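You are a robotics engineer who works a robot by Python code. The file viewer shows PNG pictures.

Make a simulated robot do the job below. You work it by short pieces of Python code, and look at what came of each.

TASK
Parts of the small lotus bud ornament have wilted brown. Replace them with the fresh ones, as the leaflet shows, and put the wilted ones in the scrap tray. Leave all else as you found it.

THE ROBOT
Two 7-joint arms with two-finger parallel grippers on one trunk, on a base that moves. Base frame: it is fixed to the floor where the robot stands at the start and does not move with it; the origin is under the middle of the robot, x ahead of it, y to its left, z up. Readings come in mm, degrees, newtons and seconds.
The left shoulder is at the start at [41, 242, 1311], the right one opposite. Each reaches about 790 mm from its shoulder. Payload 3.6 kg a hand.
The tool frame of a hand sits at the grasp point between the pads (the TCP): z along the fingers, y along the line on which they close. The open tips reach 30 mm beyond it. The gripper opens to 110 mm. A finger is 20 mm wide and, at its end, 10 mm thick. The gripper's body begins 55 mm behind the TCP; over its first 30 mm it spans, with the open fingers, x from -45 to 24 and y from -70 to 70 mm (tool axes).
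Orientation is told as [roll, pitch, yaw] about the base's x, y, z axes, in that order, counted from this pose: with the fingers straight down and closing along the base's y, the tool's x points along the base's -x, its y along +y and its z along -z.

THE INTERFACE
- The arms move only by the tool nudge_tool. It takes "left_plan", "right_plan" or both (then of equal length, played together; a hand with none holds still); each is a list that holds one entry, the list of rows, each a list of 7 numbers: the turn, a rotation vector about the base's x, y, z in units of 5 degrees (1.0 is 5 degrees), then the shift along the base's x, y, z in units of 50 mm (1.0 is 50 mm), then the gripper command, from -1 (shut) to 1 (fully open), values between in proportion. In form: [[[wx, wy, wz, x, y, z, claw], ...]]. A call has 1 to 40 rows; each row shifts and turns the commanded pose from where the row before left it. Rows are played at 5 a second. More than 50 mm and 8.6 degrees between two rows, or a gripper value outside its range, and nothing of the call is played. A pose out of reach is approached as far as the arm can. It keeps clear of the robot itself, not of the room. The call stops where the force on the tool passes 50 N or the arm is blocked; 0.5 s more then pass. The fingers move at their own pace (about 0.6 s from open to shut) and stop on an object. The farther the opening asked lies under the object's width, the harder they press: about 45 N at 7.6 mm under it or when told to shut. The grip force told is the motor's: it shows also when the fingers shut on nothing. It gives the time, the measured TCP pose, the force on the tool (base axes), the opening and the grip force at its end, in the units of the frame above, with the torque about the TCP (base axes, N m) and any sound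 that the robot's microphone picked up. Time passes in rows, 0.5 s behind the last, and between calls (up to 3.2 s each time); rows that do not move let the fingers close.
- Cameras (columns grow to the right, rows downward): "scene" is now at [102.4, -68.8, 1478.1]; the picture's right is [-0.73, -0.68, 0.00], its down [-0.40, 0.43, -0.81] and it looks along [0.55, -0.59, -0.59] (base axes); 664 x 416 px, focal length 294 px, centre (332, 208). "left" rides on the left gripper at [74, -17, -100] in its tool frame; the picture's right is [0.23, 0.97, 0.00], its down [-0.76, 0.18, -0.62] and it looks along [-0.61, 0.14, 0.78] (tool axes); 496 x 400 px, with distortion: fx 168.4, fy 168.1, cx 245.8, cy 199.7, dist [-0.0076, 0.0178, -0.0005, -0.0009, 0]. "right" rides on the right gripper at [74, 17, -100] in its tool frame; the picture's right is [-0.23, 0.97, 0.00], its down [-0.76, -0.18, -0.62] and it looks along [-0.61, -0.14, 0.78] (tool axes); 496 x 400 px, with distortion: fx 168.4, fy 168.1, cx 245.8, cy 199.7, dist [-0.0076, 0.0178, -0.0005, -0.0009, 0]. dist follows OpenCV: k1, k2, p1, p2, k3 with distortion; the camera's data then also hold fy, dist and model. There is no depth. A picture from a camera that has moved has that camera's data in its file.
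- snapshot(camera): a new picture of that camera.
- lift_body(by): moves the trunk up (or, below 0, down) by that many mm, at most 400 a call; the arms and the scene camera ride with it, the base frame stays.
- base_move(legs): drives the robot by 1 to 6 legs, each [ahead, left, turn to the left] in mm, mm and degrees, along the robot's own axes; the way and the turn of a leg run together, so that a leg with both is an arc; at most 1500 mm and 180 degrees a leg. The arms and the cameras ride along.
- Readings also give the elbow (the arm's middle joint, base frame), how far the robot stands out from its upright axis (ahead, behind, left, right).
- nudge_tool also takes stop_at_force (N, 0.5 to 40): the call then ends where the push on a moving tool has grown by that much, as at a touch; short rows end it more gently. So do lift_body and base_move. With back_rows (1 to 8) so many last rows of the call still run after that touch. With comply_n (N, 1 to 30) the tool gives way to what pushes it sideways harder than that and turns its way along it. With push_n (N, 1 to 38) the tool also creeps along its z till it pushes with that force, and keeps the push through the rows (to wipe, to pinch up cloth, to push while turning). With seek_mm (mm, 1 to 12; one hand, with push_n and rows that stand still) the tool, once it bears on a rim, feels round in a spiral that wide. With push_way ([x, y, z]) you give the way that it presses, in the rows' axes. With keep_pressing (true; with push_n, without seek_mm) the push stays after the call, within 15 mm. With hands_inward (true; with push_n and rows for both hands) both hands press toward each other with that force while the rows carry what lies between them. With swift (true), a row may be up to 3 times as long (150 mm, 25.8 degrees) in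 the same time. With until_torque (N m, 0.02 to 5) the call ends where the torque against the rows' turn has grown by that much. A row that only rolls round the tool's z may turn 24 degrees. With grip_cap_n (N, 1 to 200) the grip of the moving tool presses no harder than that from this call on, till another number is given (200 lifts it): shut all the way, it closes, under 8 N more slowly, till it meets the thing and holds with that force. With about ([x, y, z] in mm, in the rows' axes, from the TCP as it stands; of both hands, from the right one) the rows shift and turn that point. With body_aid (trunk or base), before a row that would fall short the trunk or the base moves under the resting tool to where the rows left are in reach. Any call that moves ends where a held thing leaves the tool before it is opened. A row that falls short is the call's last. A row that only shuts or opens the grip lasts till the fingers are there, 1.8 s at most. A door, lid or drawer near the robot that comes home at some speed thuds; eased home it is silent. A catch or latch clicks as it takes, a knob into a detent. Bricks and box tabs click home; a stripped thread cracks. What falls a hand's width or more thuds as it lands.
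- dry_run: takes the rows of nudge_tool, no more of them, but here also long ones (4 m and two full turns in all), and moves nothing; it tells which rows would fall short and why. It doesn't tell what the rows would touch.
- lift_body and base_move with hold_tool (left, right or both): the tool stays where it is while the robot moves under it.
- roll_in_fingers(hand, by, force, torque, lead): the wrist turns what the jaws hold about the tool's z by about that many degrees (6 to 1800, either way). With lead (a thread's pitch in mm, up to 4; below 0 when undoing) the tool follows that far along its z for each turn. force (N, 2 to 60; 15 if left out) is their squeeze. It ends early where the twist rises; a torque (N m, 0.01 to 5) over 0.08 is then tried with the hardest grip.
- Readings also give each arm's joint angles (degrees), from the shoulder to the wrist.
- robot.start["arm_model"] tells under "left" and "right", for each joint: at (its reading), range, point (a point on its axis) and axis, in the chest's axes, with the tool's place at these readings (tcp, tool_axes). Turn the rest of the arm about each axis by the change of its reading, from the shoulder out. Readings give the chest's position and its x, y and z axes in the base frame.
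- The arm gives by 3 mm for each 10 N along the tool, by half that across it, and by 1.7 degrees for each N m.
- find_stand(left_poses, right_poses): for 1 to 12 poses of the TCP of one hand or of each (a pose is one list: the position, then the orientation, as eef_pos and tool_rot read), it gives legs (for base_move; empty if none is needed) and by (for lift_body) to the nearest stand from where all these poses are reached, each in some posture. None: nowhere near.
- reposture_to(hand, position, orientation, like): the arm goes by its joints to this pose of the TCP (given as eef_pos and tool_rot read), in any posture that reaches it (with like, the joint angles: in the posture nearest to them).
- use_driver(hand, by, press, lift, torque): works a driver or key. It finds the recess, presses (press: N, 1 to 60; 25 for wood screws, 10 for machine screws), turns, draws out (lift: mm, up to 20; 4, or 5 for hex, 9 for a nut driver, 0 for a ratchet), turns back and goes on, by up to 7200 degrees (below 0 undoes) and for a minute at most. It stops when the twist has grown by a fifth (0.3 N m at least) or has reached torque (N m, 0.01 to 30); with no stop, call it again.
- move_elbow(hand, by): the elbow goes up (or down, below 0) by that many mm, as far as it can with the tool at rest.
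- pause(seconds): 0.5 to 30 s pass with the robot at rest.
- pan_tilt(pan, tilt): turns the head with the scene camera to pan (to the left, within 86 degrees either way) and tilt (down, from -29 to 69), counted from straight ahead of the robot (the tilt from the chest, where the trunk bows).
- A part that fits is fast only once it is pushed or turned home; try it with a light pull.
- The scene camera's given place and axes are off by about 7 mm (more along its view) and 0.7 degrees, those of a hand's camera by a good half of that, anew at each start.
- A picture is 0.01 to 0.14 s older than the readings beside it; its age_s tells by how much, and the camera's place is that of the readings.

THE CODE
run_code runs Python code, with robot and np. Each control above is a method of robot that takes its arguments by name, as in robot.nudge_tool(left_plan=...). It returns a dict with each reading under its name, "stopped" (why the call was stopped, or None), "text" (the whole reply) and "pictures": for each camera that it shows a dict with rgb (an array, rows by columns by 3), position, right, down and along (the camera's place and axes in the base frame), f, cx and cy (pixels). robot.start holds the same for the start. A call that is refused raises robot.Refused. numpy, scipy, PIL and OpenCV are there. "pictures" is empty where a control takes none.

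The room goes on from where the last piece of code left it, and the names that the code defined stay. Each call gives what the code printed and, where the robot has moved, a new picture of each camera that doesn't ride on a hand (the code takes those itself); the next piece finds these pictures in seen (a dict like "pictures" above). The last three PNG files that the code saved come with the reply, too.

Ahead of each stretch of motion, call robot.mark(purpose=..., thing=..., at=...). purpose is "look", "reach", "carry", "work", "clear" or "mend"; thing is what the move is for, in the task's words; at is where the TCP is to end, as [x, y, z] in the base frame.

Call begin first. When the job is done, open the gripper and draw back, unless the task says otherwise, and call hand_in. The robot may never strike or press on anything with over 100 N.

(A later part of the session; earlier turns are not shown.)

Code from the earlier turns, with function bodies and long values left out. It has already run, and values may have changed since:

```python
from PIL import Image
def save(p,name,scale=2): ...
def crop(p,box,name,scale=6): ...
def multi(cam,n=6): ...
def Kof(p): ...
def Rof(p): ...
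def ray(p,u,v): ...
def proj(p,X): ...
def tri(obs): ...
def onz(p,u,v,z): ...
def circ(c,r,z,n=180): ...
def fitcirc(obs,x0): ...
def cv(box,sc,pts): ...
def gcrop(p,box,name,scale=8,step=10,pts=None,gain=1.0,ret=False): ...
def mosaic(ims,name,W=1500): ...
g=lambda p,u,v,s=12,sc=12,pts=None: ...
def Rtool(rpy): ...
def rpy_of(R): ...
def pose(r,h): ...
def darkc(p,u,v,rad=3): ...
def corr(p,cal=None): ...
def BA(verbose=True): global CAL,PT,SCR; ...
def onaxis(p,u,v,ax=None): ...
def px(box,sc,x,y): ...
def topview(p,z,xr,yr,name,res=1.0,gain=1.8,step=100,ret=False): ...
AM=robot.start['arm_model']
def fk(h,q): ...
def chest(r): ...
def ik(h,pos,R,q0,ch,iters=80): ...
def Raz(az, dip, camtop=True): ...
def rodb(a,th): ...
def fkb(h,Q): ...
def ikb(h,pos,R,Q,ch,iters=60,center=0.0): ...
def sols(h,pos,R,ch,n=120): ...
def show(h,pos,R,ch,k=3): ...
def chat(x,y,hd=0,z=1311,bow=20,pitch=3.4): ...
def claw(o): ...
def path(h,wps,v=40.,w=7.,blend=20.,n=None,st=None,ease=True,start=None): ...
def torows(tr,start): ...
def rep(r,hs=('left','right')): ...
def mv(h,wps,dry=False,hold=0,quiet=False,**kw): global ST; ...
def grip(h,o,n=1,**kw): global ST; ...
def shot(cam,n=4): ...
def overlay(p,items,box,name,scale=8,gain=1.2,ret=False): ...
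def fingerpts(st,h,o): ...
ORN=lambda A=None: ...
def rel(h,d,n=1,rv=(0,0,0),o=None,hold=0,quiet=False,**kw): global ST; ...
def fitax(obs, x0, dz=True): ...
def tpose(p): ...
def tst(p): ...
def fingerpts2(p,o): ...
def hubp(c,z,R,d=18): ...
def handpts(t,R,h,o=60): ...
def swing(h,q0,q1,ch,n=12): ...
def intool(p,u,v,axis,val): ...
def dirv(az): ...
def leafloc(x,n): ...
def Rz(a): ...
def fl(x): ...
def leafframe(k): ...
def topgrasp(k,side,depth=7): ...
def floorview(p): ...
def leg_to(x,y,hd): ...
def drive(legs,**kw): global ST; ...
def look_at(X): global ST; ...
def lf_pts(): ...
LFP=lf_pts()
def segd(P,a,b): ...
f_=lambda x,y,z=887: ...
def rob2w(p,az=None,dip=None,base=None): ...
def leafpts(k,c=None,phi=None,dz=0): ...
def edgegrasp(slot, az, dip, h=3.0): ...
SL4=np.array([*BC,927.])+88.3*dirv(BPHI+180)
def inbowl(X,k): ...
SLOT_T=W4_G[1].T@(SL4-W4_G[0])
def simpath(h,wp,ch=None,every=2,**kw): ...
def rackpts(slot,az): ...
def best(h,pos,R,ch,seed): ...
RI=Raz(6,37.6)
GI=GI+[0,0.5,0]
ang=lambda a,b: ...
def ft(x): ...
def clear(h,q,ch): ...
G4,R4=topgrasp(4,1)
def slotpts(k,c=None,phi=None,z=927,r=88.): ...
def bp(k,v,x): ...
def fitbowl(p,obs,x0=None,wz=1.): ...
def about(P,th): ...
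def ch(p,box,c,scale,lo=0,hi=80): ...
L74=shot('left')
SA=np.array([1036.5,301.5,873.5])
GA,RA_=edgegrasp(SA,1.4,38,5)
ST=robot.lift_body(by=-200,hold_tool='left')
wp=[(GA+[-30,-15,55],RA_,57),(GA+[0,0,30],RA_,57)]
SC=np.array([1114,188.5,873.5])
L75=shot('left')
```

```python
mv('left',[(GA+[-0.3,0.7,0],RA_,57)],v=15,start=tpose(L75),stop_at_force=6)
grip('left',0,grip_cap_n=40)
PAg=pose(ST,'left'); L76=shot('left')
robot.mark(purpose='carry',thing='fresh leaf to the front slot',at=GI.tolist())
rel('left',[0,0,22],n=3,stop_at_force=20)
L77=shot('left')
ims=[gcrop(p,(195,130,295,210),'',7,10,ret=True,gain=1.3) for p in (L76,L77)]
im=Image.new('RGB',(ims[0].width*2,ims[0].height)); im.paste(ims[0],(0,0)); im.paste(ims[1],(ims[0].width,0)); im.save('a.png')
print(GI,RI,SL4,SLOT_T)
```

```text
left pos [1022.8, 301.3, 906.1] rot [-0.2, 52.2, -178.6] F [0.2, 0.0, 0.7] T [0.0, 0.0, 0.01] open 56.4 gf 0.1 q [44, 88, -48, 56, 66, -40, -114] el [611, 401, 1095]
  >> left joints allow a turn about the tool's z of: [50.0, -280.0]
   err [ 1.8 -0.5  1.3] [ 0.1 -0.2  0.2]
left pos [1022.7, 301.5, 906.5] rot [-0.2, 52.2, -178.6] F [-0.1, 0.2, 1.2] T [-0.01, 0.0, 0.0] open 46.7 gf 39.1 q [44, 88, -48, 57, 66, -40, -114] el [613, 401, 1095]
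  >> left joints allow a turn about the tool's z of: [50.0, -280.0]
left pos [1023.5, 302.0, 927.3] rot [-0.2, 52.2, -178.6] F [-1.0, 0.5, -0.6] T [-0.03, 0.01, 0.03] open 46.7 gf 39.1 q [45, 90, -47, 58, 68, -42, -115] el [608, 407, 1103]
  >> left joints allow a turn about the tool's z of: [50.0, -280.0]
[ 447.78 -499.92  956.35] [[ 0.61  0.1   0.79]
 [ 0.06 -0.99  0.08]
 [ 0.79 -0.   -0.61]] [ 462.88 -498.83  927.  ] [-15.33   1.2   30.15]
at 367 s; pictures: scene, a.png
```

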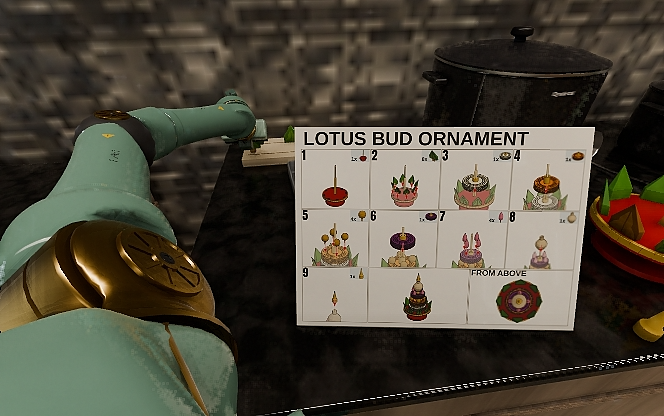

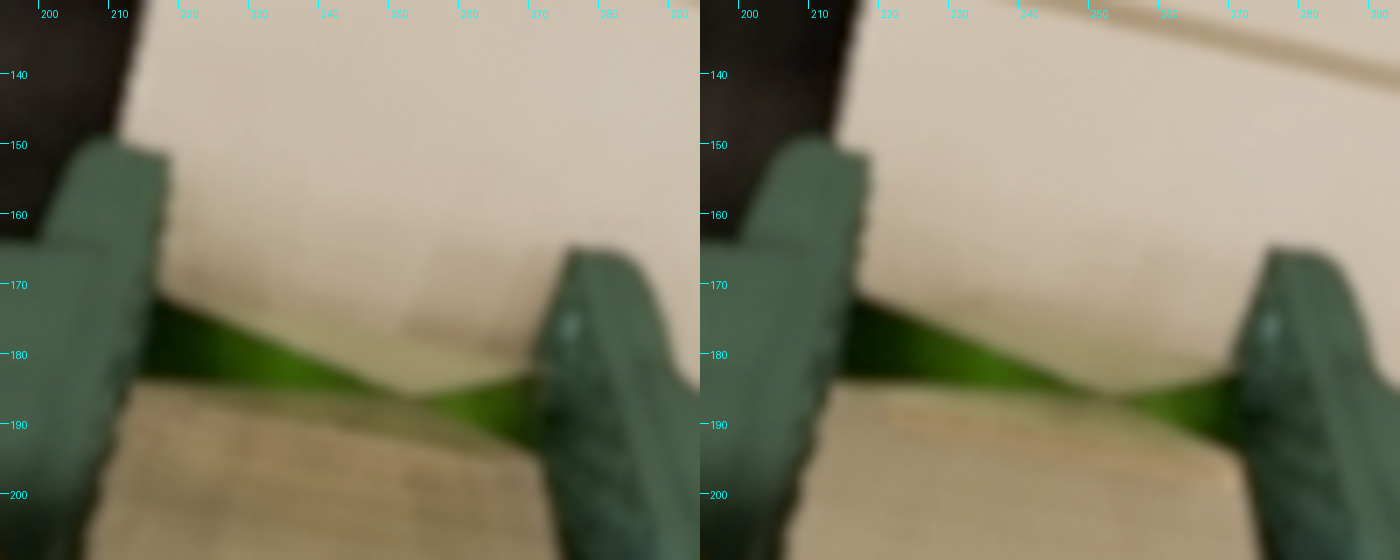

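```python
mv('left',[((1005,290,975),None,None),((880,190,1030),Raz(-10,38),None)])
ST=robot.lift_body(by=200); rep(ST); print(ST['chest position'])
PC,RC=rob2w([448,325,1240],5,38)
wp=[((720,90,1245),Raz(-36,38),None),(PC,RC,None)]
simpath('left',wp); mv('left',wp,dry=True)
```

```text
left pos [878.0, 189.5, 1031.1] rot [-0.3, 51.8, 169.9] F [0.3, -0.3, 0.6] T [0.03, -0.01, 0.0] open 46.7 gf 39.4 q [48, 110, -43, 104, 72, -64, -90] el [569, 450, 1192]
  >> left joints allow a turn about the tool's z of: [130.0, -260.0]
   err [-2.  -0.5  1.1] [0.2 0.2 0.1]
left pos [879.7, 189.8, 1230.4] rot [-0.3, 51.8, 170.0] F [-0.3, -0.2, 0.5] T [0.03, 0.02, 0.03] open 46.7 gf 39.7 q [10, 100, -10, 94, 72, -69, -92] el [574, 456, 1362]
right pos [-108.5, -232.6, 1055.6] rot [-17.4, -0.5, 33.9] F [0.2, -0.4, 0.8] T [-0.02, 0.02, 0.0] open 25.5 gf 0.0 q [-19, 126, -16, 134, 72, -31, -19] el [-305, -114, 1464]
[74.9, 228.0, 1311.6]
[ 864.  180. 1232.] [13, 102, -13, 98, 72, -68, -92] [0.] {'lf': [372, 258, 248, 192], 'rod': [737, 732, 661, 656], 'el': [573, 461, 1371]}
[ 800.  140. 1238.] [18, 105, -18, 110, 72, -66, -90] [0.] {'lf': [381, 245, 211, 154], 'rod': [715, 691, 619, 614], 'el': [565, 469, 1388]}
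[ 736.  100. 1243.] [17, 105, -14, 120, 72, -67, -90] [0.] {'lf': [381, 244, 178, 128], 'rod': [695, 654, 574, 570], 'el': [566, 467, 1388]}
[ 670.   64. 1243.] [6, 102, 1, 128, 73, -72, -88] [0.] {'lf': [371, 249, 142, 115], 'rod': [676, 620, 538, 519], 'el': [575, 454, 1379]}
[ 603.   30. 1241.] [-10, 111, 15, 135, 70, -67, -81] [0.] {'lf': [374, 262, 124, 99], 'rod': [658, 591, 511, 474], 'el': [575, 421, 1418]}
[ 566.   11. 1240.] [-16, 116, 21, 138, 68, -64, -76] [0.] {'lf': [375, 272, 127, 98], 'rod': [649, 576, 500, 455], 'el': [573, 396, 1441]}
11 rows: every row is in reach
at 372 s; pictures: scene
```

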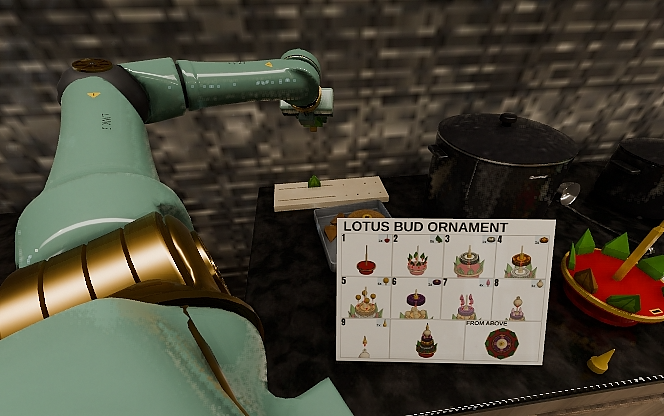

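```python
for by_ in (-300,-350,-400):
    ch_=chat(50,by_); print('base y',by_)
    show('left',GI,RI,ch_,2)
    for s in (1,-1):
        G2,R2=topgrasp(2,s); print(' side',s,'cam dir',R2[:,0].round(1))
        show('left',G2,R2,ch_,3); show('left',G2+[0,0,100],R2,ch_,2)
    G2,R2=topgrasp(2,1)
    show('right',G4,R4,ch_,2); show('right',G2,R2,ch_,3); show('right',G2+[0,0,100],R2,ch_,3)
G2,R2=topgrasp(2,1)
for dz in (0,20,40,60,80,100,130):
    H=handpts(G2+[0,0,dz],R2,'right',26); print(dz,round(min(np.linalg.norm(LFP-x,axis=1).min() for x in H)), round(segd(LFP,G2+[0,0,dz]-100*R2[:,2],G2+[0,0,dz]-200*R2[:,2])))
print(AM['left']['range'])
```

```text
base y -300
left [ 448. -500.  956.] 
 side 1 cam dir [-1.  -0.1  0. ]
left [ 540. -390.  965.] m22 [71, -1, -86, 61, 98, -78, 88] el[378, -93, 1193] | m22 [78, -1, -98, 61, -112, 69, -131] el[388, -94, 1221]
left [ 540. -390. 1065.] m25 [88, 2, -94, 70, -111, 79, -129] el[401, -77, 1278] | m25 [82, 2, -85, 70, 108, -87, 98] el[397, -77, 1251]
 side -1 cam dir [ 1.   0.1 -0. ]
left [ 540. -390.  965.] m22 [75, -1, -94, 61, -117, 72, 47] el[385, -92, 1211] | m22 [69, -1, -83, 61, 96, -80, -91] el[375, -93, 1187] | m0 [41, -23, -21, 61, 153, 114, 0] el[286, -189, 1104]
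left [ 540. -390. 1065.] m25 [86, 2, -91, 70, -115, 82, 49] el[399, -76, 1267] | m25 [80, 2, -83, 70, 107, -89, -82] el[395, -78, 1243]
right [ 451. -500.  965.] m23 [10, 9, -13, 121, 137, 136, 51] el[152, -585, 1006] | m23 [22, 35, -36, 121, 70, -120, -9] el[197, -704, 1065]
right [ 540. -390.  965.] m34 [73, 11, -90, 73, 102, -117, 97] el[382, -572, 1203] | m26 [89, 7, -116, 72, -123, 94, -146] el[400, -554, 1274] | m9 [39, -11, -26, 73, 55, -155, 83] el[288, -470, 1079]
right [ 540. -390. 1065.] m36 [91, 13, -98, 81, 121, -120, 103] el[399, -584, 1291] | m23 [102, 10, -115, 80, -117, 102, -149] el[400, -568, 1345]
base y -350
left [ 448. -500.  956.] m6 [43, -17, -88, 73, 25, -116, -50] el[273, -228, 1086] | m5 [37, -18, -82, 73, 121, 114, 49] el[253, -230, 1072]
 side 1 cam dir [-1.  -0.1  0. ]
left [ 540. -390.  965.] m31 [71, 8, -87, 70, 98, -78, 89] el[380, -92, 1193] | m31 [79, 8, -99, 70, -112, 68, -131] el[391, -93, 1225]
left [ 540. -390. 1065.] m34 [88, 11, -94, 78, -111, 79, -130] el[400, -77, 1278] | m34 [82, 11, -86, 78, 109, -86, 97] el[396, -78, 1252]
 side -1 cam dir [ 1.   0.1 -0. ]
left [ 540. -390.  965.] m31 [75, 8, -93, 70, -119, 73, 47] el[386, -91, 1210] | m31 [69, 8, -83, 70, 96, -81, -91] el[376, -92, 1184] | m5 [38, -18, -19, 70, 150, 122, -8] el[278, -213, 1083]
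left [ 540. -390. 1065.] m34 [85, 11, -90, 78, -116, 83, 49] el[398, -77, 1265] | m34 [80, 11, -82, 78, 108, -89, -82] el[394, -79, 1242]
right [ 451. -500.  965.] m25 [13, 9, -23, 119, 135, 137, 59] el[168, -627, 1009] | m25 [37, 36, -57, 119, 72, -115, 5] el[252, -755, 1098]
right [ 540. -390.  965.] m25 [73, 2, -90, 64, 102, -118, 97] el[383, -572, 1201] | m22 [87, -1, -115, 64, -123, 97, -148] el[398, -558, 1264] | m12 [46, -11, -39, 64, 122, 150, 149] el[313, -514, 1104]
right [ 540. -390. 1065.] m27 [90, 4, -97, 72, 122, -122, 104] el[402, -586, 1286] | m22 [100, 1, -114, 72, -117, 104, -150] el[401, -572, 1337]
base y -400
left [ 448. -500.  956.] m16 [45, -7, -90, 86, 31, -122, -45] el[291, -226, 1080] | m15 [34, -8, -79, 86, 117, 116, 43] el[248, -231, 1050]
 side 1 cam dir [-1.  -0.1  0. ]
left [ 540. -390.  965.] m40 [71, 17, -87, 77, 99, -77, 87] el[375, -95, 1197] | m39 [79, 16, -99, 77, -112, 68, -132] el[386, -97, 1229] | m5 [34, -18, -9, 77, 138, 131, 157] el[263, -261, 1071]
left [ 540. -390. 1065.] m42 [82, 19, -86, 85, 111, -86, 95] el[388, -82, 1254] | m42 [91, 19, -99, 85, -106, 75, -130] el[393, -83, 1294]
 side -1 cam dir [ 1.   0.1 -0. ]
left [ 540. -390.  965.] m40 [76, 17, -94, 77, -118, 72, 46] el[381, -96, 1214] | m40 [69, 17, -83, 77, 98, -81, -92] el[370, -97, 1185] | m9 [35, -14, -15, 77, 147, 129, -17] el[271, -239, 1068]
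left [ 540. -390. 1065.] m43 [85, 20, -90, 85, -115, 82, 47] el[390, -81, 1267] | m42 [80, 19, -83, 85, 109, -89, -84] el[386, -83, 1243]
right [ 451. -500.  965.] m29 [45, 30, -67, 115, 72, -116, 13] el[287, -773, 1105] | m27 [18, 7, -33, 115, 134, 137, 68] el[189, -665, 1014]
right [ 540. -390.  965.] m14 [73, -9, -90, 51, 101, -117, 95] el[375, -566, 1204] | m12 [84, -11, -113, 51, -124, 100, -152] el[385, -556, 1252] | m3 [50, -20, -37, 51, 126, 140, 158] el[314, -519, 1129]
right [ 540. -390. 1065.] m18 [88, -5, -94, 61, 121, -124, 104] el[396, -584, 1278] | m15 [98, -8, -112, 61, -117, 107, -153] el[395, -573, 1325]
0 44 83
20 47 89
40 42 95
60 35 100
80 32 106
100 39 113
130 46 128
[[-66.0, 170.0], [-23.0, 147.0], [-147.0, 147.0], [2.0, 144.0], [-164.0, 164.0], [-164.0, 164.0], [-172.0, 172.0]]
at 372 s; pictures: none, as the robot has not moved
```

```python
mv('left',wp)
L78=shot('left'); gcrop(L78,(0,60,260,260),'a.png',4,20)
drive([leg_to(48,-385,0)])
look_at((550,-490,930))
S78=shot('scene')
wp=[((505,-395,1205),Raz(6,38),None),((470,-470,1090),RI,None),(GI+[0,0,42],RI,None)]
print(pose(ST,'left')[0])
```

```text
left pos [566.0, 9.2, 1239.6] rot [0.0, 52.0, 124.0] F [-0.5, 0.5, -0.6] T [-0.01, 0.03, 0.0] open 46.7 gf 39.5 q [-15, 118, 19, 138, 68, -62, -76] el [568, 396, 1451]
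  >> left joints allow a turn about the tool's z of: [120.0, -250.0]
   err [ 0.  -1.7 -0.4] [-0.  -0.  -0.3]
left pos [499.2, -36.4, 1240.6] rot [0.1, 52.0, -172.8] F [0.8, 0.0, -0.5] T [0.01, -0.03, -0.02] open 46.7 gf 39.7 q [-15, 118, 19, 138, 67, -62, -76] el [157, 142, 1448]
right pos [409.8, -750.1, 1055.5] rot [-17.0, 0.0, 97.1] F [-0.4, 0.3, 0.0] T [0.03, -0.01, -0.01] open 25.5 gf 0.0 q [-19, 127, -16, 134, 72, -31, -19] el [217, -866, 1466]
  >> cut short: leg 1
base [59.1, -376.0, 2.2] chest [83.5, -376.3, 1312.2] t 379.1
head [-15.8, 51.3]
[ 499.5  -36.6 1240.5]
at 381 s; pictures: scene, a.png
```

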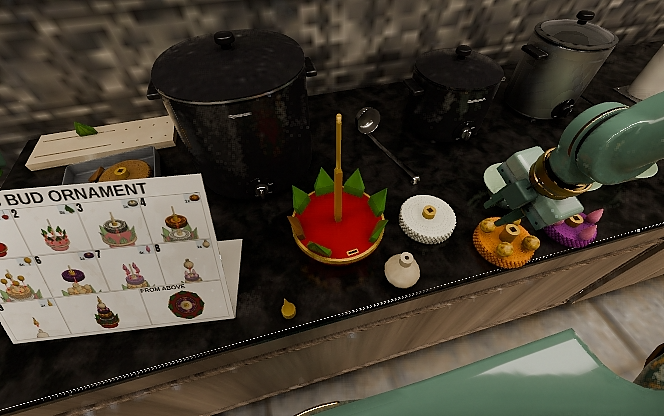

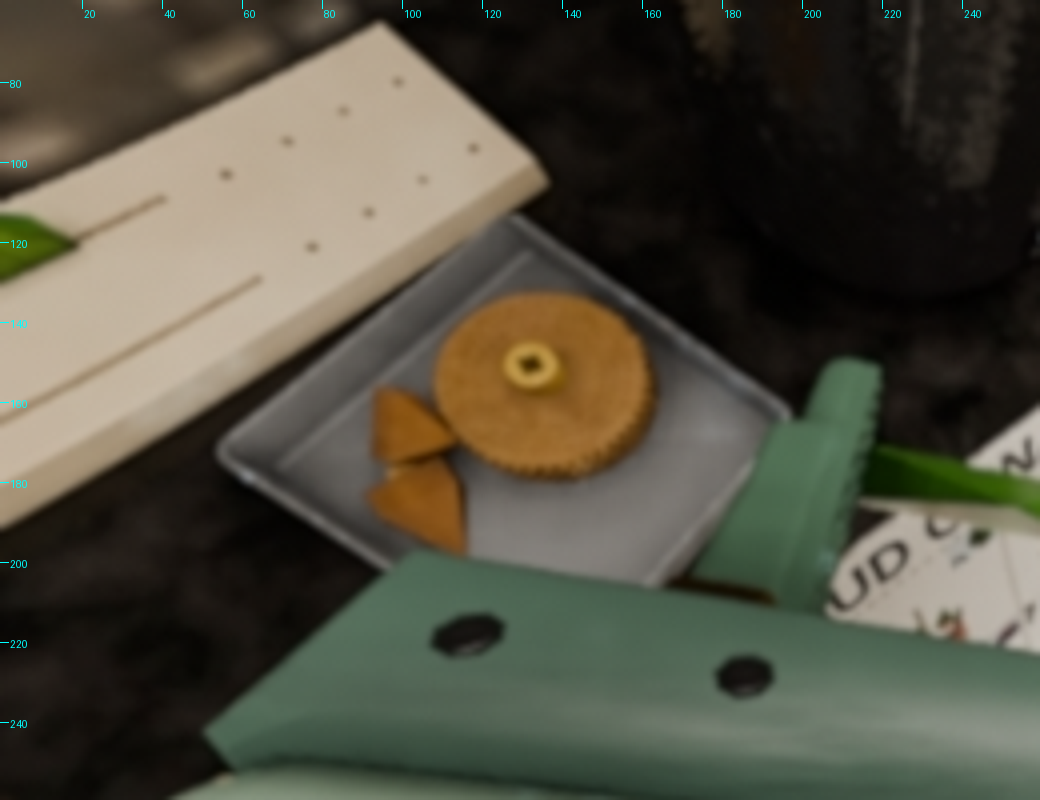

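```python
wp=[((495,-320,1210),Raz(6,38),None),((462,-470,1090),RI,None),(GI+[0,0,40],RI,None)]
simpath('left',wp); mv('left',wp,dry=True); mv('left',wp+[(GI-[0,0,4],RI,None)],dry=True)
overlay(S78,[leafpts(k) for k in (0,2,6)]+[slotpts(4)],(280,155,400,275),'a.png',8)
```

```text
[ 499.  -96. 1234.] [-25, 130, 29, 140, 66, -67, -58] [0.] {'lf': [515, 329, 146, 109], 'rod': [454, 418, 342, 338], 'el': [208, 100, 1486]}
[ 497. -174. 1226.] [-34, 147, 40, 140, 71, -74, -40] [0.] {'lf': [502, 318, 134, 98], 'rod': [389, 346, 269, 266], 'el': [269, 27, 1515]}
[ 496. -253. 1217.] [-61, 147, 70, 134, 85, -106, -33] [29.] {'lf': [399, 306, 124, 90], 'rod': [339, 290, 212, 208], 'el': [341, 22, 1423]}
[ 492. -329. 1201.] [-66, 147, 77, 130, 92, -120, -20] [154.] {'lf': [378, 301, 131, 102], 'rod': [327, 290, 206, 201], 'el': [350, 22, 1403]}
[ 479. -391. 1153.] [-66, 147, 73, 130, 97, -130, 1] [282.] {'lf': [376, 286, 125, 99], 'rod': [321, 300, 220, 217], 'el': [350, 22, 1401]}
[ 466. -451. 1104.] [-66, 147, 69, 131, 110, -146, 31] [421.] {'lf': [375, 274, 127, 99], 'rod': [318, 314, 237, 237], 'el': [351, 23, 1399]}
[ 454. -487. 1037.] [-66, 147, 61, 132, 127, -161, 70] [558.] {'lf': [372, 252, 129, 92], 'rod': [318, 318, 266, 275], 'el': [351, 24, 1395]}
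[ 448. -500.  996.] [-66, 147, 56, 131, 139, -164, 97] [663.] {'lf': [370, 238, 143, 106], 'rod': [320, 320, 299, 314], 'el': [351, 25, 1393]}
16 rows: left hand would fall short: row 6, 7, 8, 9, 10, 11, 12, 13, 14, 15, 16 (row 6: joint 1, 2 at its end (1 is at the shoulder); short by 12.0 mm and 0.0 degrees; another posture of the arm reaches the last pose; with body_aid the robot looks for a place from which the rows are in reach)
18 rows: left hand would fall short: row 7, 8, 9, 10, 11, 12, 13, 14, 15, 16, 17, 18 (row 7: joint 1, 2 at its end (1 is at the shoulder); short by 36.0 mm and 0.0 degrees; another posture of the arm reaches the last pose; with body_aid the robot looks for a place from which the rows are in reach)
at 381 s; pictures: scene, a.png
```

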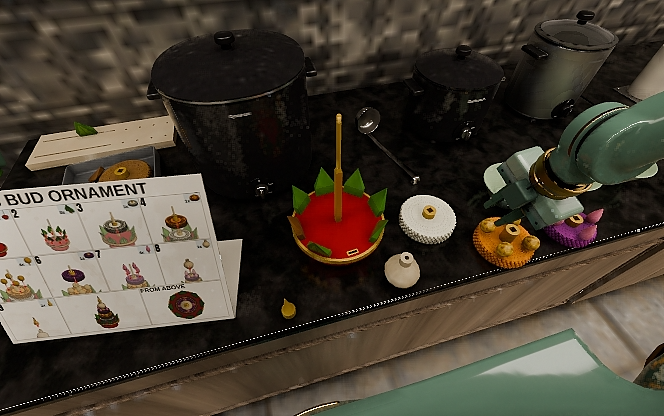

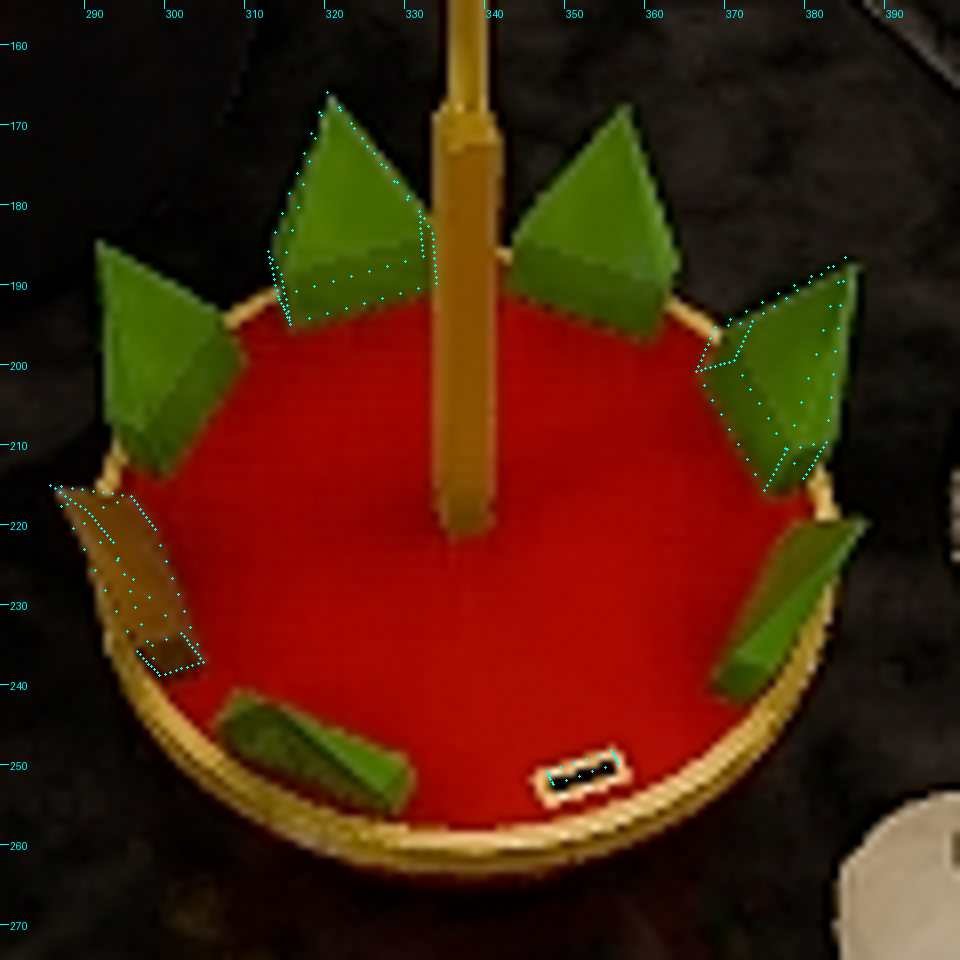

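```python
ch_=chest(ST); q0=np.array(ST['left_joint angles'])
show('left',GI-[0,0,2],RI,ch_,3)
PM=np.array([478,-385,1190.]); RM=Raz(6,38)
show('left',PM,RM,ch_,4)
for seed in ([70,25,-80,115,75,-140,-45],[80,30,-85,115,80,-130,-45]):
    q1,e,_=ikb('left',PM,RM,np.array([seed],float),ch_,60); print(q1.round(),e); swing('left',q0,q1[0],ch_,9)
    print([clear('left',q,ch_)['lf'][1:] for q in np.linspace(q0,q1[0],9)])
```

```text
left [ 448. -500.  954.] m10 [40, -13, -89, 81, 25, -119, -50] el[277, -227, 1074] | m9 [33, -14, -82, 81, 117, 115, 45] el[249, -231, 1057]
left [ 478. -385. 1190.] m25 [108, 4, -102, 119, 95, -123, -18] el[398, -131, 1386] | m19 [129, -4, -117, 119, -144, 95, 103] el[355, -170, 1480] | m9 [87, 5, -86, 119, 149, 155, 36] el[405, -123, 1276] | m2 [30, -21, -48, 119, 24, -150, -90] el[245, -261, 1068]
[[  82.    5.  -82.  119.  104. -164.   -9.]] [0.]
  tcp [ 499.  -38. 1242.] dir [ 0.78  0.1  -0.61] el [ 158.  140. 1449.] minz 1216.0 maxx 534.0 dAX 386.0
  tcp [ 480.   41. 1217.] dir [ 0.71  0.25 -0.66] el [ 119.  170. 1385.] minz 1183.0 maxx 525.0 dAX 446.0
  tcp [ 463.   64. 1166.] dir [ 0.6   0.27 -0.75] el [ 111.  179. 1308.] minz 1126.0 maxx 512.0 dAX 465.0
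  tcp [ 462.   33. 1115.] dir [ 0.5   0.19 -0.84] el [ 136.  167. 1236.] minz 1072.0 maxx 512.0 dAX 440.0
  tcp [ 475.  -36. 1084.] dir [ 0.43  0.09 -0.9 ] el [ 187.  136. 1182.] minz 1041.0 maxx 523.0 dAX 378.0
  tcp [ 491. -125. 1082.] dir [ 0.4   0.04 -0.92] el [ 254.   87. 1157.] minz 1041.0 maxx 536.0 dAX 289.0
  tcp [ 499. -217. 1106.] dir [ 0.45  0.04 -0.89] el [ 321.   24. 1163.] minz 1066.0 maxx 542.0 dAX 199.0
  tcp [ 496. -305. 1145.] dir [ 0.59  0.08 -0.81] el [ 373.  -49. 1198.] minz 1109.0 maxx 534.0 dAX 132.0
  tcp [ 478. -385. 1190.] dir [ 0.78  0.08 -0.62] el [ 402. -126. 1252.] minz 1164.0 maxx 512.0 dAX 78.0
[[339, 155, 119], [335, 156, 114], [313, 146, 100], [277, 117, 70], [239, 84, 36], [216, 61, 13], [221, 55, 11], [227, 87, 51], [224, 170, 121]]
[[  90.    5.  -88.  119.   99. -150.  -14.]] [0.]
  tcp [ 499.  -38. 1242.] dir [ 0.78  0.1  -0.61] el [ 158.  140. 1449.] minz 1216.0 maxx 534.0 dAX 386.0
  tcp [ 482.   38. 1220.] dir [ 0.72  0.23 -0.65] el [ 118.  169. 1385.] minz 1186.0 maxx 527.0 dAX 445.0
  tcp [ 470.   57. 1172.] dir [ 0.64  0.23 -0.73] el [ 111.  179. 1310.] minz 1131.0 maxx 518.0 dAX 460.0
  tcp [ 474.   21. 1124.] dir [ 0.56  0.14 -0.82] el [ 139.  168. 1239.] minz 1080.0 maxx 523.0 dAX 432.0
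  tcp [ 490.  -54. 1098.] dir [ 0.5   0.02 -0.87] el [ 195.  136. 1189.] minz 1053.0 maxx 538.0 dAX 363.0
  tcp [ 504. -147. 1099.] dir [ 0.46 -0.04 -0.89] el [ 265.   88. 1171.] minz 1055.0 maxx 549.0 dAX 271.0
  tcp [ 506. -239. 1122.] dir [ 0.49 -0.03 -0.87] el [ 333.   26. 1186.] minz 1080.0 maxx 548.0 dAX 183.0
  tcp [ 496. -320. 1155.] dir [ 0.6   0.03 -0.8 ] el [ 384.  -46. 1230.] minz 1118.0 maxx 533.0 dAX 122.0
  tcp [ 478. -385. 1190.] dir [ 0.78  0.08 -0.62] el [ 406. -122. 1291.] minz 1164.0 maxx 512.0 dAX 78.0
[[339, 155, 119], [337, 156, 115], [315, 142, 97], [278, 111, 65], [241, 76, 30], [222, 55, 10], [230, 55, 15], [235, 99, 57], [246, 170, 121]]
at 381 s; pictures: none, as the robot has not moved
```

```python
robot.mark(purpose='carry',thing='fresh leaf to the front slot',at=GI.tolist())
ST=robot.move_elbow(hand='left',by=-210); rep(ST,('left',))
simpath('left',wp); mv('left',wp,dry=True); mv('left',wp+[(GI-[0,0,4],RI,None)],dry=True)
```

```text
left pos [499.6, -36.7, 1240.3] rot [0.0, 51.9, -172.8] F [-0.1, -0.2, 0.0] T [0.01, 0.03, 0.04] open 46.7 gf 39.4 q [-58, 102, 72, 138, 77, -84, -84] el [171, 168, 1340]
  >> left hand out of reach, approached as far as the arm can: row 1
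[ 499.  -96. 1234.] [-59, 114, 71, 140, 77, -92, -68] [0.] {'lf': [461, 329, 145, 109], 'rod': [453, 418, 342, 338], 'el': [222, 145, 1365]}
[ 497. -174. 1226.] [-60, 132, 71, 140, 81, -101, -48] [0.] {'lf': [418, 318, 134, 98], 'rod': [389, 346, 269, 266], 'el': [296, 87, 1398]}
[ 496. -253. 1217.] [-64, 147, 75, 134, 88, -111, -34] [18.] {'lf': [378, 306, 123, 90], 'rod': [335, 284, 206, 204], 'el': [349, 21, 1402]}
[ 492. -329. 1201.] [-66, 147, 78, 130, 93, -121, -20] [150.] {'lf': [372, 299, 129, 99], 'rod': [325, 288, 204, 199], 'el': [351, 21, 1396]}
[ 479. -391. 1153.] [-66, 147, 74, 130, 98, -131, 1] [277.] {'lf': [370, 284, 121, 94], 'rod': [318, 298, 218, 214], 'el': [352, 21, 1394]}
[ 466. -451. 1104.] [-66, 147, 70, 131, 110, -146, 30] [415.] {'lf': [369, 271, 122, 93], 'rod': [315, 311, 234, 233], 'el': [352, 22, 1392]}
[ 454. -487. 1037.] [-66, 147, 62, 132, 127, -161, 68] [550.] {'lf': [366, 249, 125, 86], 'rod': [315, 315, 261, 270], 'el': [352, 23, 1389]}
[ 448. -500.  996.] [-66, 147, 57, 131, 138, -164, 95] [653.] {'lf': [364, 235, 138, 101], 'rod': [317, 317, 294, 308], 'el': [352, 25, 1386]}
16 rows: left hand would fall short: row 6, 7, 8, 9, 10, 11, 12, 13, 14, 15, 16 (row 6: joint 1, 2 at its end (1 is at the shoulder); short by 11.0 mm and 0.0 degrees; another posture of the arm reaches the last pose; with body_aid the robot looks for a place from which the rows are in reach)
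18 rows: left hand would fall short: row 7, 8, 9, 10, 11, 12, 13, 14, 15, 16, 17, 18 (row 7: joint 1, 2 at its end (1 is at the shoulder); short by 36.0 mm and 0.0 degrees; another posture of the arm reaches the last pose; with body_aid the robot looks for a place from which the rows are in reach)
at 382 s; pictures: scene
```

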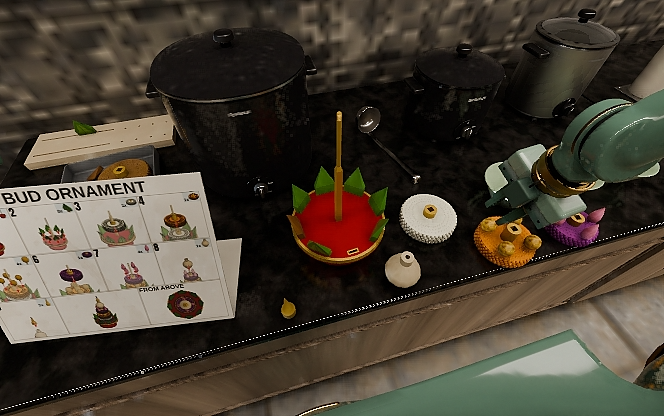

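```python
ch_=chest(ST); q0=np.array(ST['left_joint angles']); c_,C_=ch_
res=[]
for PM in ([499,-37,1240],[497,-120,1245],[495,-200,1245],[492,-280,1250],[490,-330,1260],[470,-370,1250],[440,-370,1230]):
    for seed in ([60,60,-45,138,85,-110,-70],[90,50,-75,138,85,-110,-60],[110,50,-95,138,85,-100,-60],[120,20,-105,130,85,-110,-30]):
        q1,e,_=ikb('left',PM,RM,np.array([seed],float),ch_,60)
        if e[0]>1: continue
        Q=np.linspace(q0,q1[0],15); t,R,pts,_=fkb('left',Q); T=t@C_.T+c_
        cl=np.array([clear('left',q,ch_)['lf'][1:]+clear('left',q,ch_)['rod'][2:] for q in Q]).min(0)
        dev=max(np.linalg.norm(np.cross(x-T[0],(T[-1]-T[0])/(np.linalg.norm(T[-1]-T[0])+1e-6))) if np.linalg.norm(T[-1]-T[0])>20 else np.linalg.norm(x-T[0]) for x in T)
        print(PM,q1[0].round().astype(int).tolist(),'minz',T[:,2].min().round(),'maxz',T[:,2].max().round(),'dev',round(dev),cl)
```

```text
[499, -37, 1240] [57, 73, -37, 137, 81, -100, -90] minz 1231.0 maxz 1248.0 dev 88 [337 154 117 397 392]
[499, -37, 1240] [84, 79, -68, 137, 79, -91, -88] minz 1230.0 maxz 1247.0 dev 79 [337 154 117 397 392]
[499, -37, 1240] [108, 79, -93, 137, 78, -86, -87] minz 1228.0 maxz 1246.0 dev 77 [337 152 116 397 392]
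[499, -37, 1240] [120, 79, -106, 137, 77, -83, -87] minz 1226.0 maxz 1246.0 dev 76 [336 150 114 397 392]
[497, -120, 1245] [70, 56, -49, 140, 89, -125, -67] minz 1203.0 maxz 1245.0 dev 55 [329 143 105 323 319]
[497, -120, 1245] [91, 62, -73, 140, 85, -111, -66] minz 1210.0 maxz 1245.0 dev 44 [330 142 107 323 319]
[497, -120, 1245] [111, 63, -95, 140, 82, -100, -65] minz 1210.0 maxz 1245.0 dev 39 [328 139 107 323 319]
[497, -120, 1245] [120, 62, -105, 140, 81, -96, -64] minz 1210.0 maxz 1245.0 dev 37 [326 137 106 321 317]
[495, -200, 1245] [80, 40, -63, 138, 98, -143, -43] minz 1166.0 maxz 1245.0 dev 86 [297 120  82 252 248]
[495, -200, 1245] [97, 44, -80, 138, 93, -125, -46] minz 1181.0 maxz 1245.0 dev 67 [310 121  87 252 248]
[495, -200, 1245] [114, 44, -98, 138, 89, -110, -46] minz 1189.0 maxz 1245.0 dev 56 [311 121  91 252 248]
[495, -200, 1245] [121, 43, -105, 138, 87, -104, -46] minz 1192.0 maxz 1245.0 dev 52 [311 121  90 249 241]
[492, -280, 1250] [90, 25, -73, 131, 108, -152, -24] minz 1138.0 maxz 1250.0 dev 109 [264  99  57 190 178]
[492, -280, 1250] [103, 27, -85, 131, 101, -133, -30] minz 1157.0 maxz 1250.0 dev 87 [286 100  65 190 178]
[492, -280, 1250] [117, 26, -99, 131, 96, -116, -33] minz 1173.0 maxz 1250.0 dev 69 [293 105  74 190 169]
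[492, -280, 1250] [123, 25, -104, 131, 95, -109, -34] minz 1179.0 maxz 1250.0 dev 63 [294 106  74 190 162]
[490, -330, 1260] [95, 15, -77, 124, 112, -154, -18] minz 1127.0 maxz 1260.0 dev 117 [250  84  43 164 133]
[490, -330, 1260] [106, 17, -86, 124, 105, -136, -25] minz 1146.0 maxz 1260.0 dev 94 [266  86  52 164 133]
[490, -330, 1260] [119, 16, -98, 124, 101, -117, -29] minz 1167.0 maxz 1260.0 dev 73 [280  93  64 164 126]
[490, -330, 1260] [124, 16, -102, 124, 100, -110, -30] minz 1173.0 maxz 1260.0 dev 67 [282  98  64 164 121]
[470, -370, 1250] [98, 8, -81, 122, 116, -156, -9] minz 1113.0 maxz 1250.0 dev 132 [236  80  36 155 105]
[470, -370, 1250] [108, 8, -89, 122, 109, -138, -17] minz 1134.0 maxz 1250.0 dev 108 [251  81  42 155 105]
[470, -370, 1250] [120, 8, -98, 122, 104, -119, -22] minz 1156.0 maxz 1250.0 dev 85 [262  87  59 155 101]
[470, -370, 1250] [124, 7, -101, 122, 103, -113, -23] minz 1163.0 maxz 1250.0 dev 77 [267  92  60 155  99]
[440, -370, 1230] [102, 6, -87, 127, 119, -155, 1] minz 1114.0 maxz 1240.0 dev 137 [237  94  50 165 116]
[440, -370, 1230] [110, 6, -93, 127, 112, -139, -7] minz 1134.0 maxz 1240.0 dev 114 [247  94  51 167 116]
[440, -370, 1230] [121, 5, -100, 127, 107, -121, -13] minz 1156.0 maxz 1240.0 dev 91 [258  98  65 167 114]
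[440, -370, 1230] [124, 4, -102, 127, 105, -117, -14] minz 1161.0 maxz 1240.0 dev 85 [262 100  71 167 114]
at 382 s; pictures: none, as the robot has not moved
```

```python
PM=np.array([496,-160,1246.]); q1,e,_=ikb('left',PM,RM,np.array([[95,52,-80,139,89,-118,-55.]]),ch_,60); print(q1.round(),e)
ST=robot.reposture_to(hand='left',position=PM.tolist(),orientation=list(map(float,rpy_of(RM))),like=q1[0].tolist()); rep(ST,('left',))
simpath('left',wp); mv('left',wp,dry=True); mv('left',wp+[(GI-[0,0,4],RI,None)],dry=True)
```

```text
[[  96.   53.  -79.  140.   89. -118.  -56.]] [0.]
Traceback (most recent call last):
  File "code128", line 2, in <module>
    ST=robot.reposture_to(hand='left',position=PM.tolist(),orientation=list(map(float,rpy_of(RM))),like=q1[0].tolist()); rep(ST,('left',))
Refused: it found no way there; nothing moved
at 382 s; pictures: scene
```

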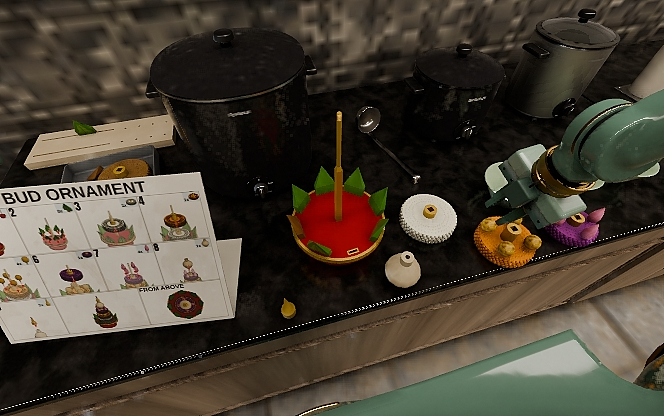

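```python
print(rpy_of(RM))
done=False
for PM in ([515,-150,1255],[515,-110,1250],[515,-70,1245],[500,-37,1240]):
    for seed in ([100,58,-85,135,85,-110,-60],[75,60,-55,135,85,-115,-65]):
        q1,e,_=ikb('left',PM,RM,np.array([seed],float),ch_,60)
        Q=np.linspace(q0,q1[0],15); t,R,pts,_=fkb('left',Q); T=t@C_.T+c_
        cl=np.array([clear('left',q,ch_)['lf'][1:] for q in Q]).min(0); print(PM,q1.round(),T[:,2].min().round(),cl)
        if cl.min()<85: continue
        try:
            ST=robot.reposture_to(hand='left',position=list(map(float,PM)),orientation=list(map(float,rpy_of(RM))),like=q1[0].tolist()); done=True; break
        except robot.Refused as ex: print('refused',ex)
    if done: break
rep(ST,('left',))
if done: simpath('left',wp); mv('left',wp,dry=True); mv('left',wp+[(GI-[0,0,4],RI,None)],dry=True)
```

```text
[   0.   52. -174.]
[515, -150, 1255] [[ 102.   55.  -84.  136.   86. -110.  -62.]] 1203.0 [317 128  96]
refused it found no way there; nothing moved
[515, -150, 1255] [[  81.   50.  -60.  136.   90. -126.  -62.]] 1196.0 [315 128  93]
refused it found no way there; nothing moved
[515, -110, 1250] [[  99.   63.  -82.  136.   83. -103.  -71.]] 1213.0 [323 135 102]
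refused it found no way there; nothing moved
[515, -110, 1250] [[  76.   59.  -56.  136.   85. -116.  -73.]] 1209.0 [323 137 101]
refused it found no way there; nothing moved
[515, -70, 1245] [[ 96.  71. -80. 136.  80. -95. -81.]] 1221.0 [326 141 107]
refused it found no way there; nothing moved
[515, -70, 1245] [[  71.   67.  -51.  136.   82. -106.  -83.]] 1221.0 [327 144 107]
refused it found no way there; nothing moved
[500, -37, 1240] [[ 95.  79. -79. 137.  78. -88. -88.]] 1229.0 [337 152 116]
refused it found no way there; nothing moved
[500, -37, 1240] [[ 66.  76. -48. 137.  80. -96. -90.]] 1231.0 [337 153 117]
left pos [500.1, -37.3, 1240.4] rot [0.0, 52.0, -174.0] F [0.5, -0.6, -0.8] T [-0.02, 0.02, 0.0] open 46.7 gf 39.9 q [67, 76, -48, 137, 81, -96, -89] el [180, 167, 1275]
[ 499.  -97. 1234.] [71, 63, -53, 140, 83, -113, -74] [0.] {'lf': [390, 329, 145, 109], 'rod': [455, 418, 343, 338], 'el': [241, 139, 1257]}
[ 498. -175. 1226.] [78, 47, -63, 140, 89, -132, -53] [0.] {'lf': [317, 313, 134, 98], 'rod': [390, 346, 269, 266], 'el': [315, 82, 1251]}
[ 496. -254. 1217.] [85, 31, -74, 134, 95, -144, -33] [0.] {'lf': [271, 271, 123, 95], 'rod': [330, 276, 198, 195], 'el': [370, 11, 1267]}
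[ 492. -329. 1201.] [88, 16, -83, 126, 98, -148, -21] [0.] {'lf': [248, 248, 131, 88], 'rod': [281, 215, 136, 126], 'el': [399, -63, 1279]}
[ 479. -391. 1153.] [85, 5, -90, 118, 93, -149, -15] [0.] {'lf': [223, 223, 161, 110], 'rod': [247, 176, 99, 72], 'el': [405, -127, 1255]}
[ 466. -451. 1104.] [78, -6, -94, 106, 84, -146, -15] [0.] {'lf': [207, 207, 211, 161], 'rod': [233, 166, 109, 51], 'el': [392, -188, 1220]}
[ 454. -487. 1037.] [71, -13, -102, 95, 70, -136, -20] [0.] {'lf': [203, 203, 242, 194], 'rod': [237, 176, 125, 71], 'el': [371, -223, 1184]}
[ 448. -500.  996.] [68, -16, -107, 88, 64, -129, -22] [0.] {'lf': [205, 205, 254, 207], 'rod': [241, 183, 132, 83], 'el': [359, -239, 1170]}
16 rows: every row is in reach
18 rows: every row is in reach
at 386 s; pictures: scene
```

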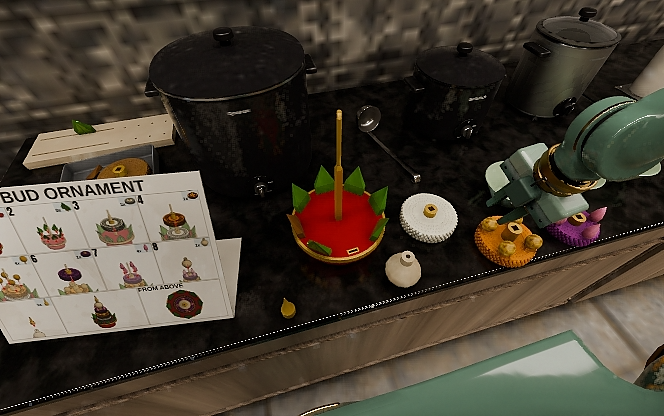

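```python
mv('left',wp)
L80=shot('left',8); print(tpose(L80)[0])
overlay(L80,[slotpts(4)],(200,150,290,225),'a.png',13,gain=1.3)
gcrop(L80,(60,0,460,260),'b.png',3,50)
```

```text
left pos [448.3, -501.0, 995.4] rot [0.2, 52.3, -173.9] F [1.1, -0.4, -0.7] T [0.01, 0.03, 0.0] open 46.7 gf 39.6 q [70, -17, -109, 87, 65, -126, -21] el [358, -242, 1185]
  >> left joints allow a turn about the tool's z of: [150.0, -130.0]
   err [ 0.5 -1.1 -0.9] [-0.1  0.1 -0.1]
[ 448.43 -500.13  996.1 ]
at 390 s; pictures: scene, a.png, b.png
```

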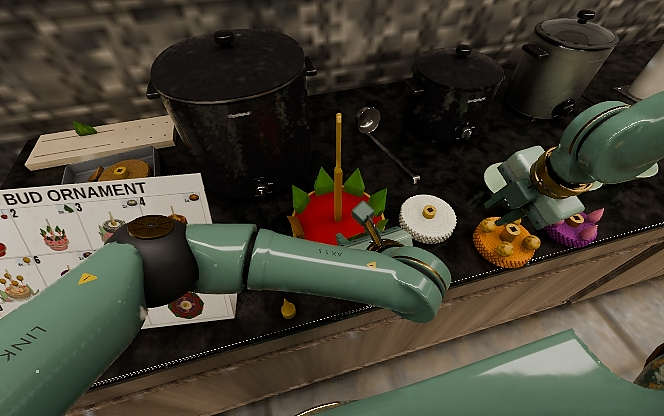

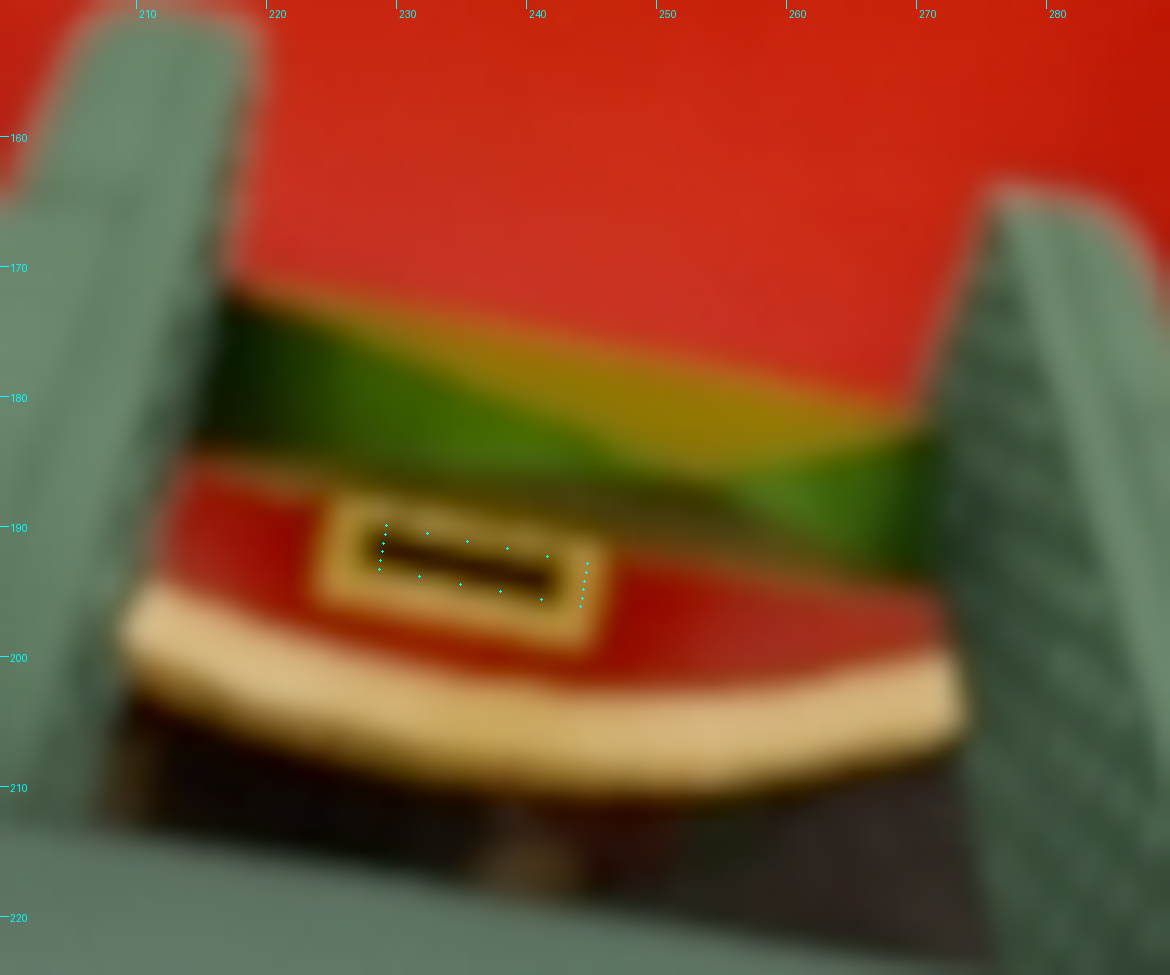

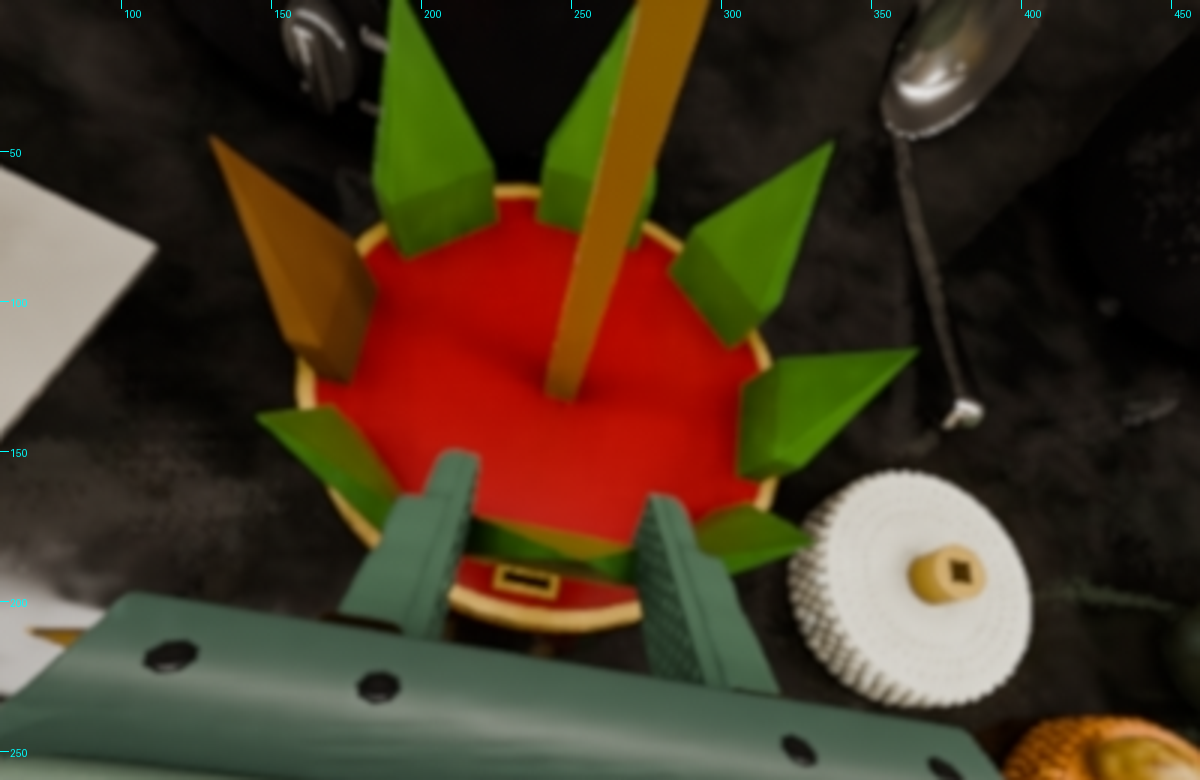

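```python
pc=corr(L80); t80=tpose(L80)[0]
sl_=inbowl(onz(pc,235.2,192.9,927),4); print('slot',sl_)
for zs in (954,956,958):
    dz=t80[2]-zs
    P_=[inbowl(onz(pc,u,v,z+dz),4) for u,v,z in [(217,171.5,944.2),(270.5,182.3,944.2),(213.8,184,942),(272,195,942)]]
    print(zs,np.round(P_,1).tolist(),'tab',(np.mean(P_,0)-[4.3,0,0]).round(1))
names=[n for n in list(globals()) if n[0]=='L' and n[1:].isdigit() and isinstance(globals()[n],dict)]
for n in names[-14:]:
    p=globals()[n]; print(n,tpose(p)[0].round(1),p['st']['left_opening'])
```

```text
slot [ 88.13  -1.78 927.  ]
954 [[90.6, -23.0, 986.3], [90.6, 20.8, 986.3], [100.5, -23.6, 984.1], [100.3, 23.9, 984.1]] tab [ 91.2  -0.5 985.2]
956 [[89.9, -23.1, 984.3], [89.8, 21.4, 984.3], [99.9, -23.8, 982.1], [99.7, 24.5, 982.1]] tab [ 90.5  -0.2 983.2]
958 [[89.1, -23.2, 982.3], [89.0, 21.9, 982.3], [99.2, -23.9, 980.1], [99.0, 25.1, 980.1]] tab [ 89.8  -0.  981.2]
L59 [ 449.1 -499.7  952.5] 53.4
L60 [ 561.2 -599.2 1001.5] 26.6
L61 [ 561.2 -599.2 1001.5] 26.6
L62 [ 561.3 -591.6  963.5] 10.3
L63 [ 563.2 -590.8  995.5] 10.3
L69 [ 493.2 -269.3 1241.8] 10.3
L72 [ 569.5   14.  1241.4] 10.3
L73 [891.7 147.8 921.5] 10.3
L74 [936.5 213.7 976. ] 56.4
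L75 [1019.1  299.6  933.7] 56.4
L76 [1022.2  302.1  907.4] 46.7
L77 [1023.4  301.8  929. ] 46.7
L78 [ 563.5    9.8 1240.8] 46.7
L80 [ 448.4 -500.1  996.1] 46.7
at 390 s; pictures: none, as the robot has not moved
```

```python
for n in names[-22:-13]:
    p=globals()[n]; print(n,tpose(p)[0].round(1),p['st']['left_opening'],p['st']['left_eef_pos'],p['st']['left_tool_rot'])
c=[n for n in names if abs(tpose(globals()[n])[0][0]-448)<6 and globals()[n]['st']['left_opening']>44 and n!='L80' and int(n[1:])>52]
print(c)
ims=[gcrop(globals()[n],(200,160,285,215),'',8,10,ret=True,gain=1.3) for n in (c+['L80'])[-4:]]
im=Image.new('RGB',(ims[0].width*2,ims[0].height*2))
for i,x in enumerate(ims): im.paste(x,((i%2)*x.width,(i//2)*x.height))
im.save('a.png')
```

```text
L51 [1016.2  187.1  933. ] 58.0 [1017.4, 187.7, 932.6] [-0.2, 52.1, -178.7]
L52 [1025.3  185.   901.9] 46.9 [1026.6, 185.8, 902.2] [0.2, 52.1, -178.4]
L53 [1024.8  185.4  922. ] 46.9 [1025.7, 183.9, 920.9] [0.1, 52.1, -178.4]
L54 [ 494.9 -269.7 1241.4] 46.9 [494.7, -270.9, 1241.3] [-0.7, 51.9, -174.2]
L55 [ 444.3 -501.1  999.1] 46.9 [445.7, -501.2, 1001.2] [0.1, 52.4, -174.1]
L56 [ 447.2 -497.8  974.6] 46.9 [448.0, -499.6, 975.5] [0.1, 52.4, -174.1]
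L57 [ 448.8 -499.5  951.8] 46.9 [449.8, -499.5, 952.7] [0.3, 52.3, -174.1]
L58 [ 448.7 -499.6  952.9] 46.9 [449.6, -499.7, 952.6] [0.0, 52.6, -174.3]
L59 [ 449.1 -499.7  952.5] 53.4 [450.0, -499.8, 952.2] [0.0, 52.6, -174.3]
['L55', 'L56', 'L57', 'L58', 'L59']
at 390 s; pictures: a.png
```

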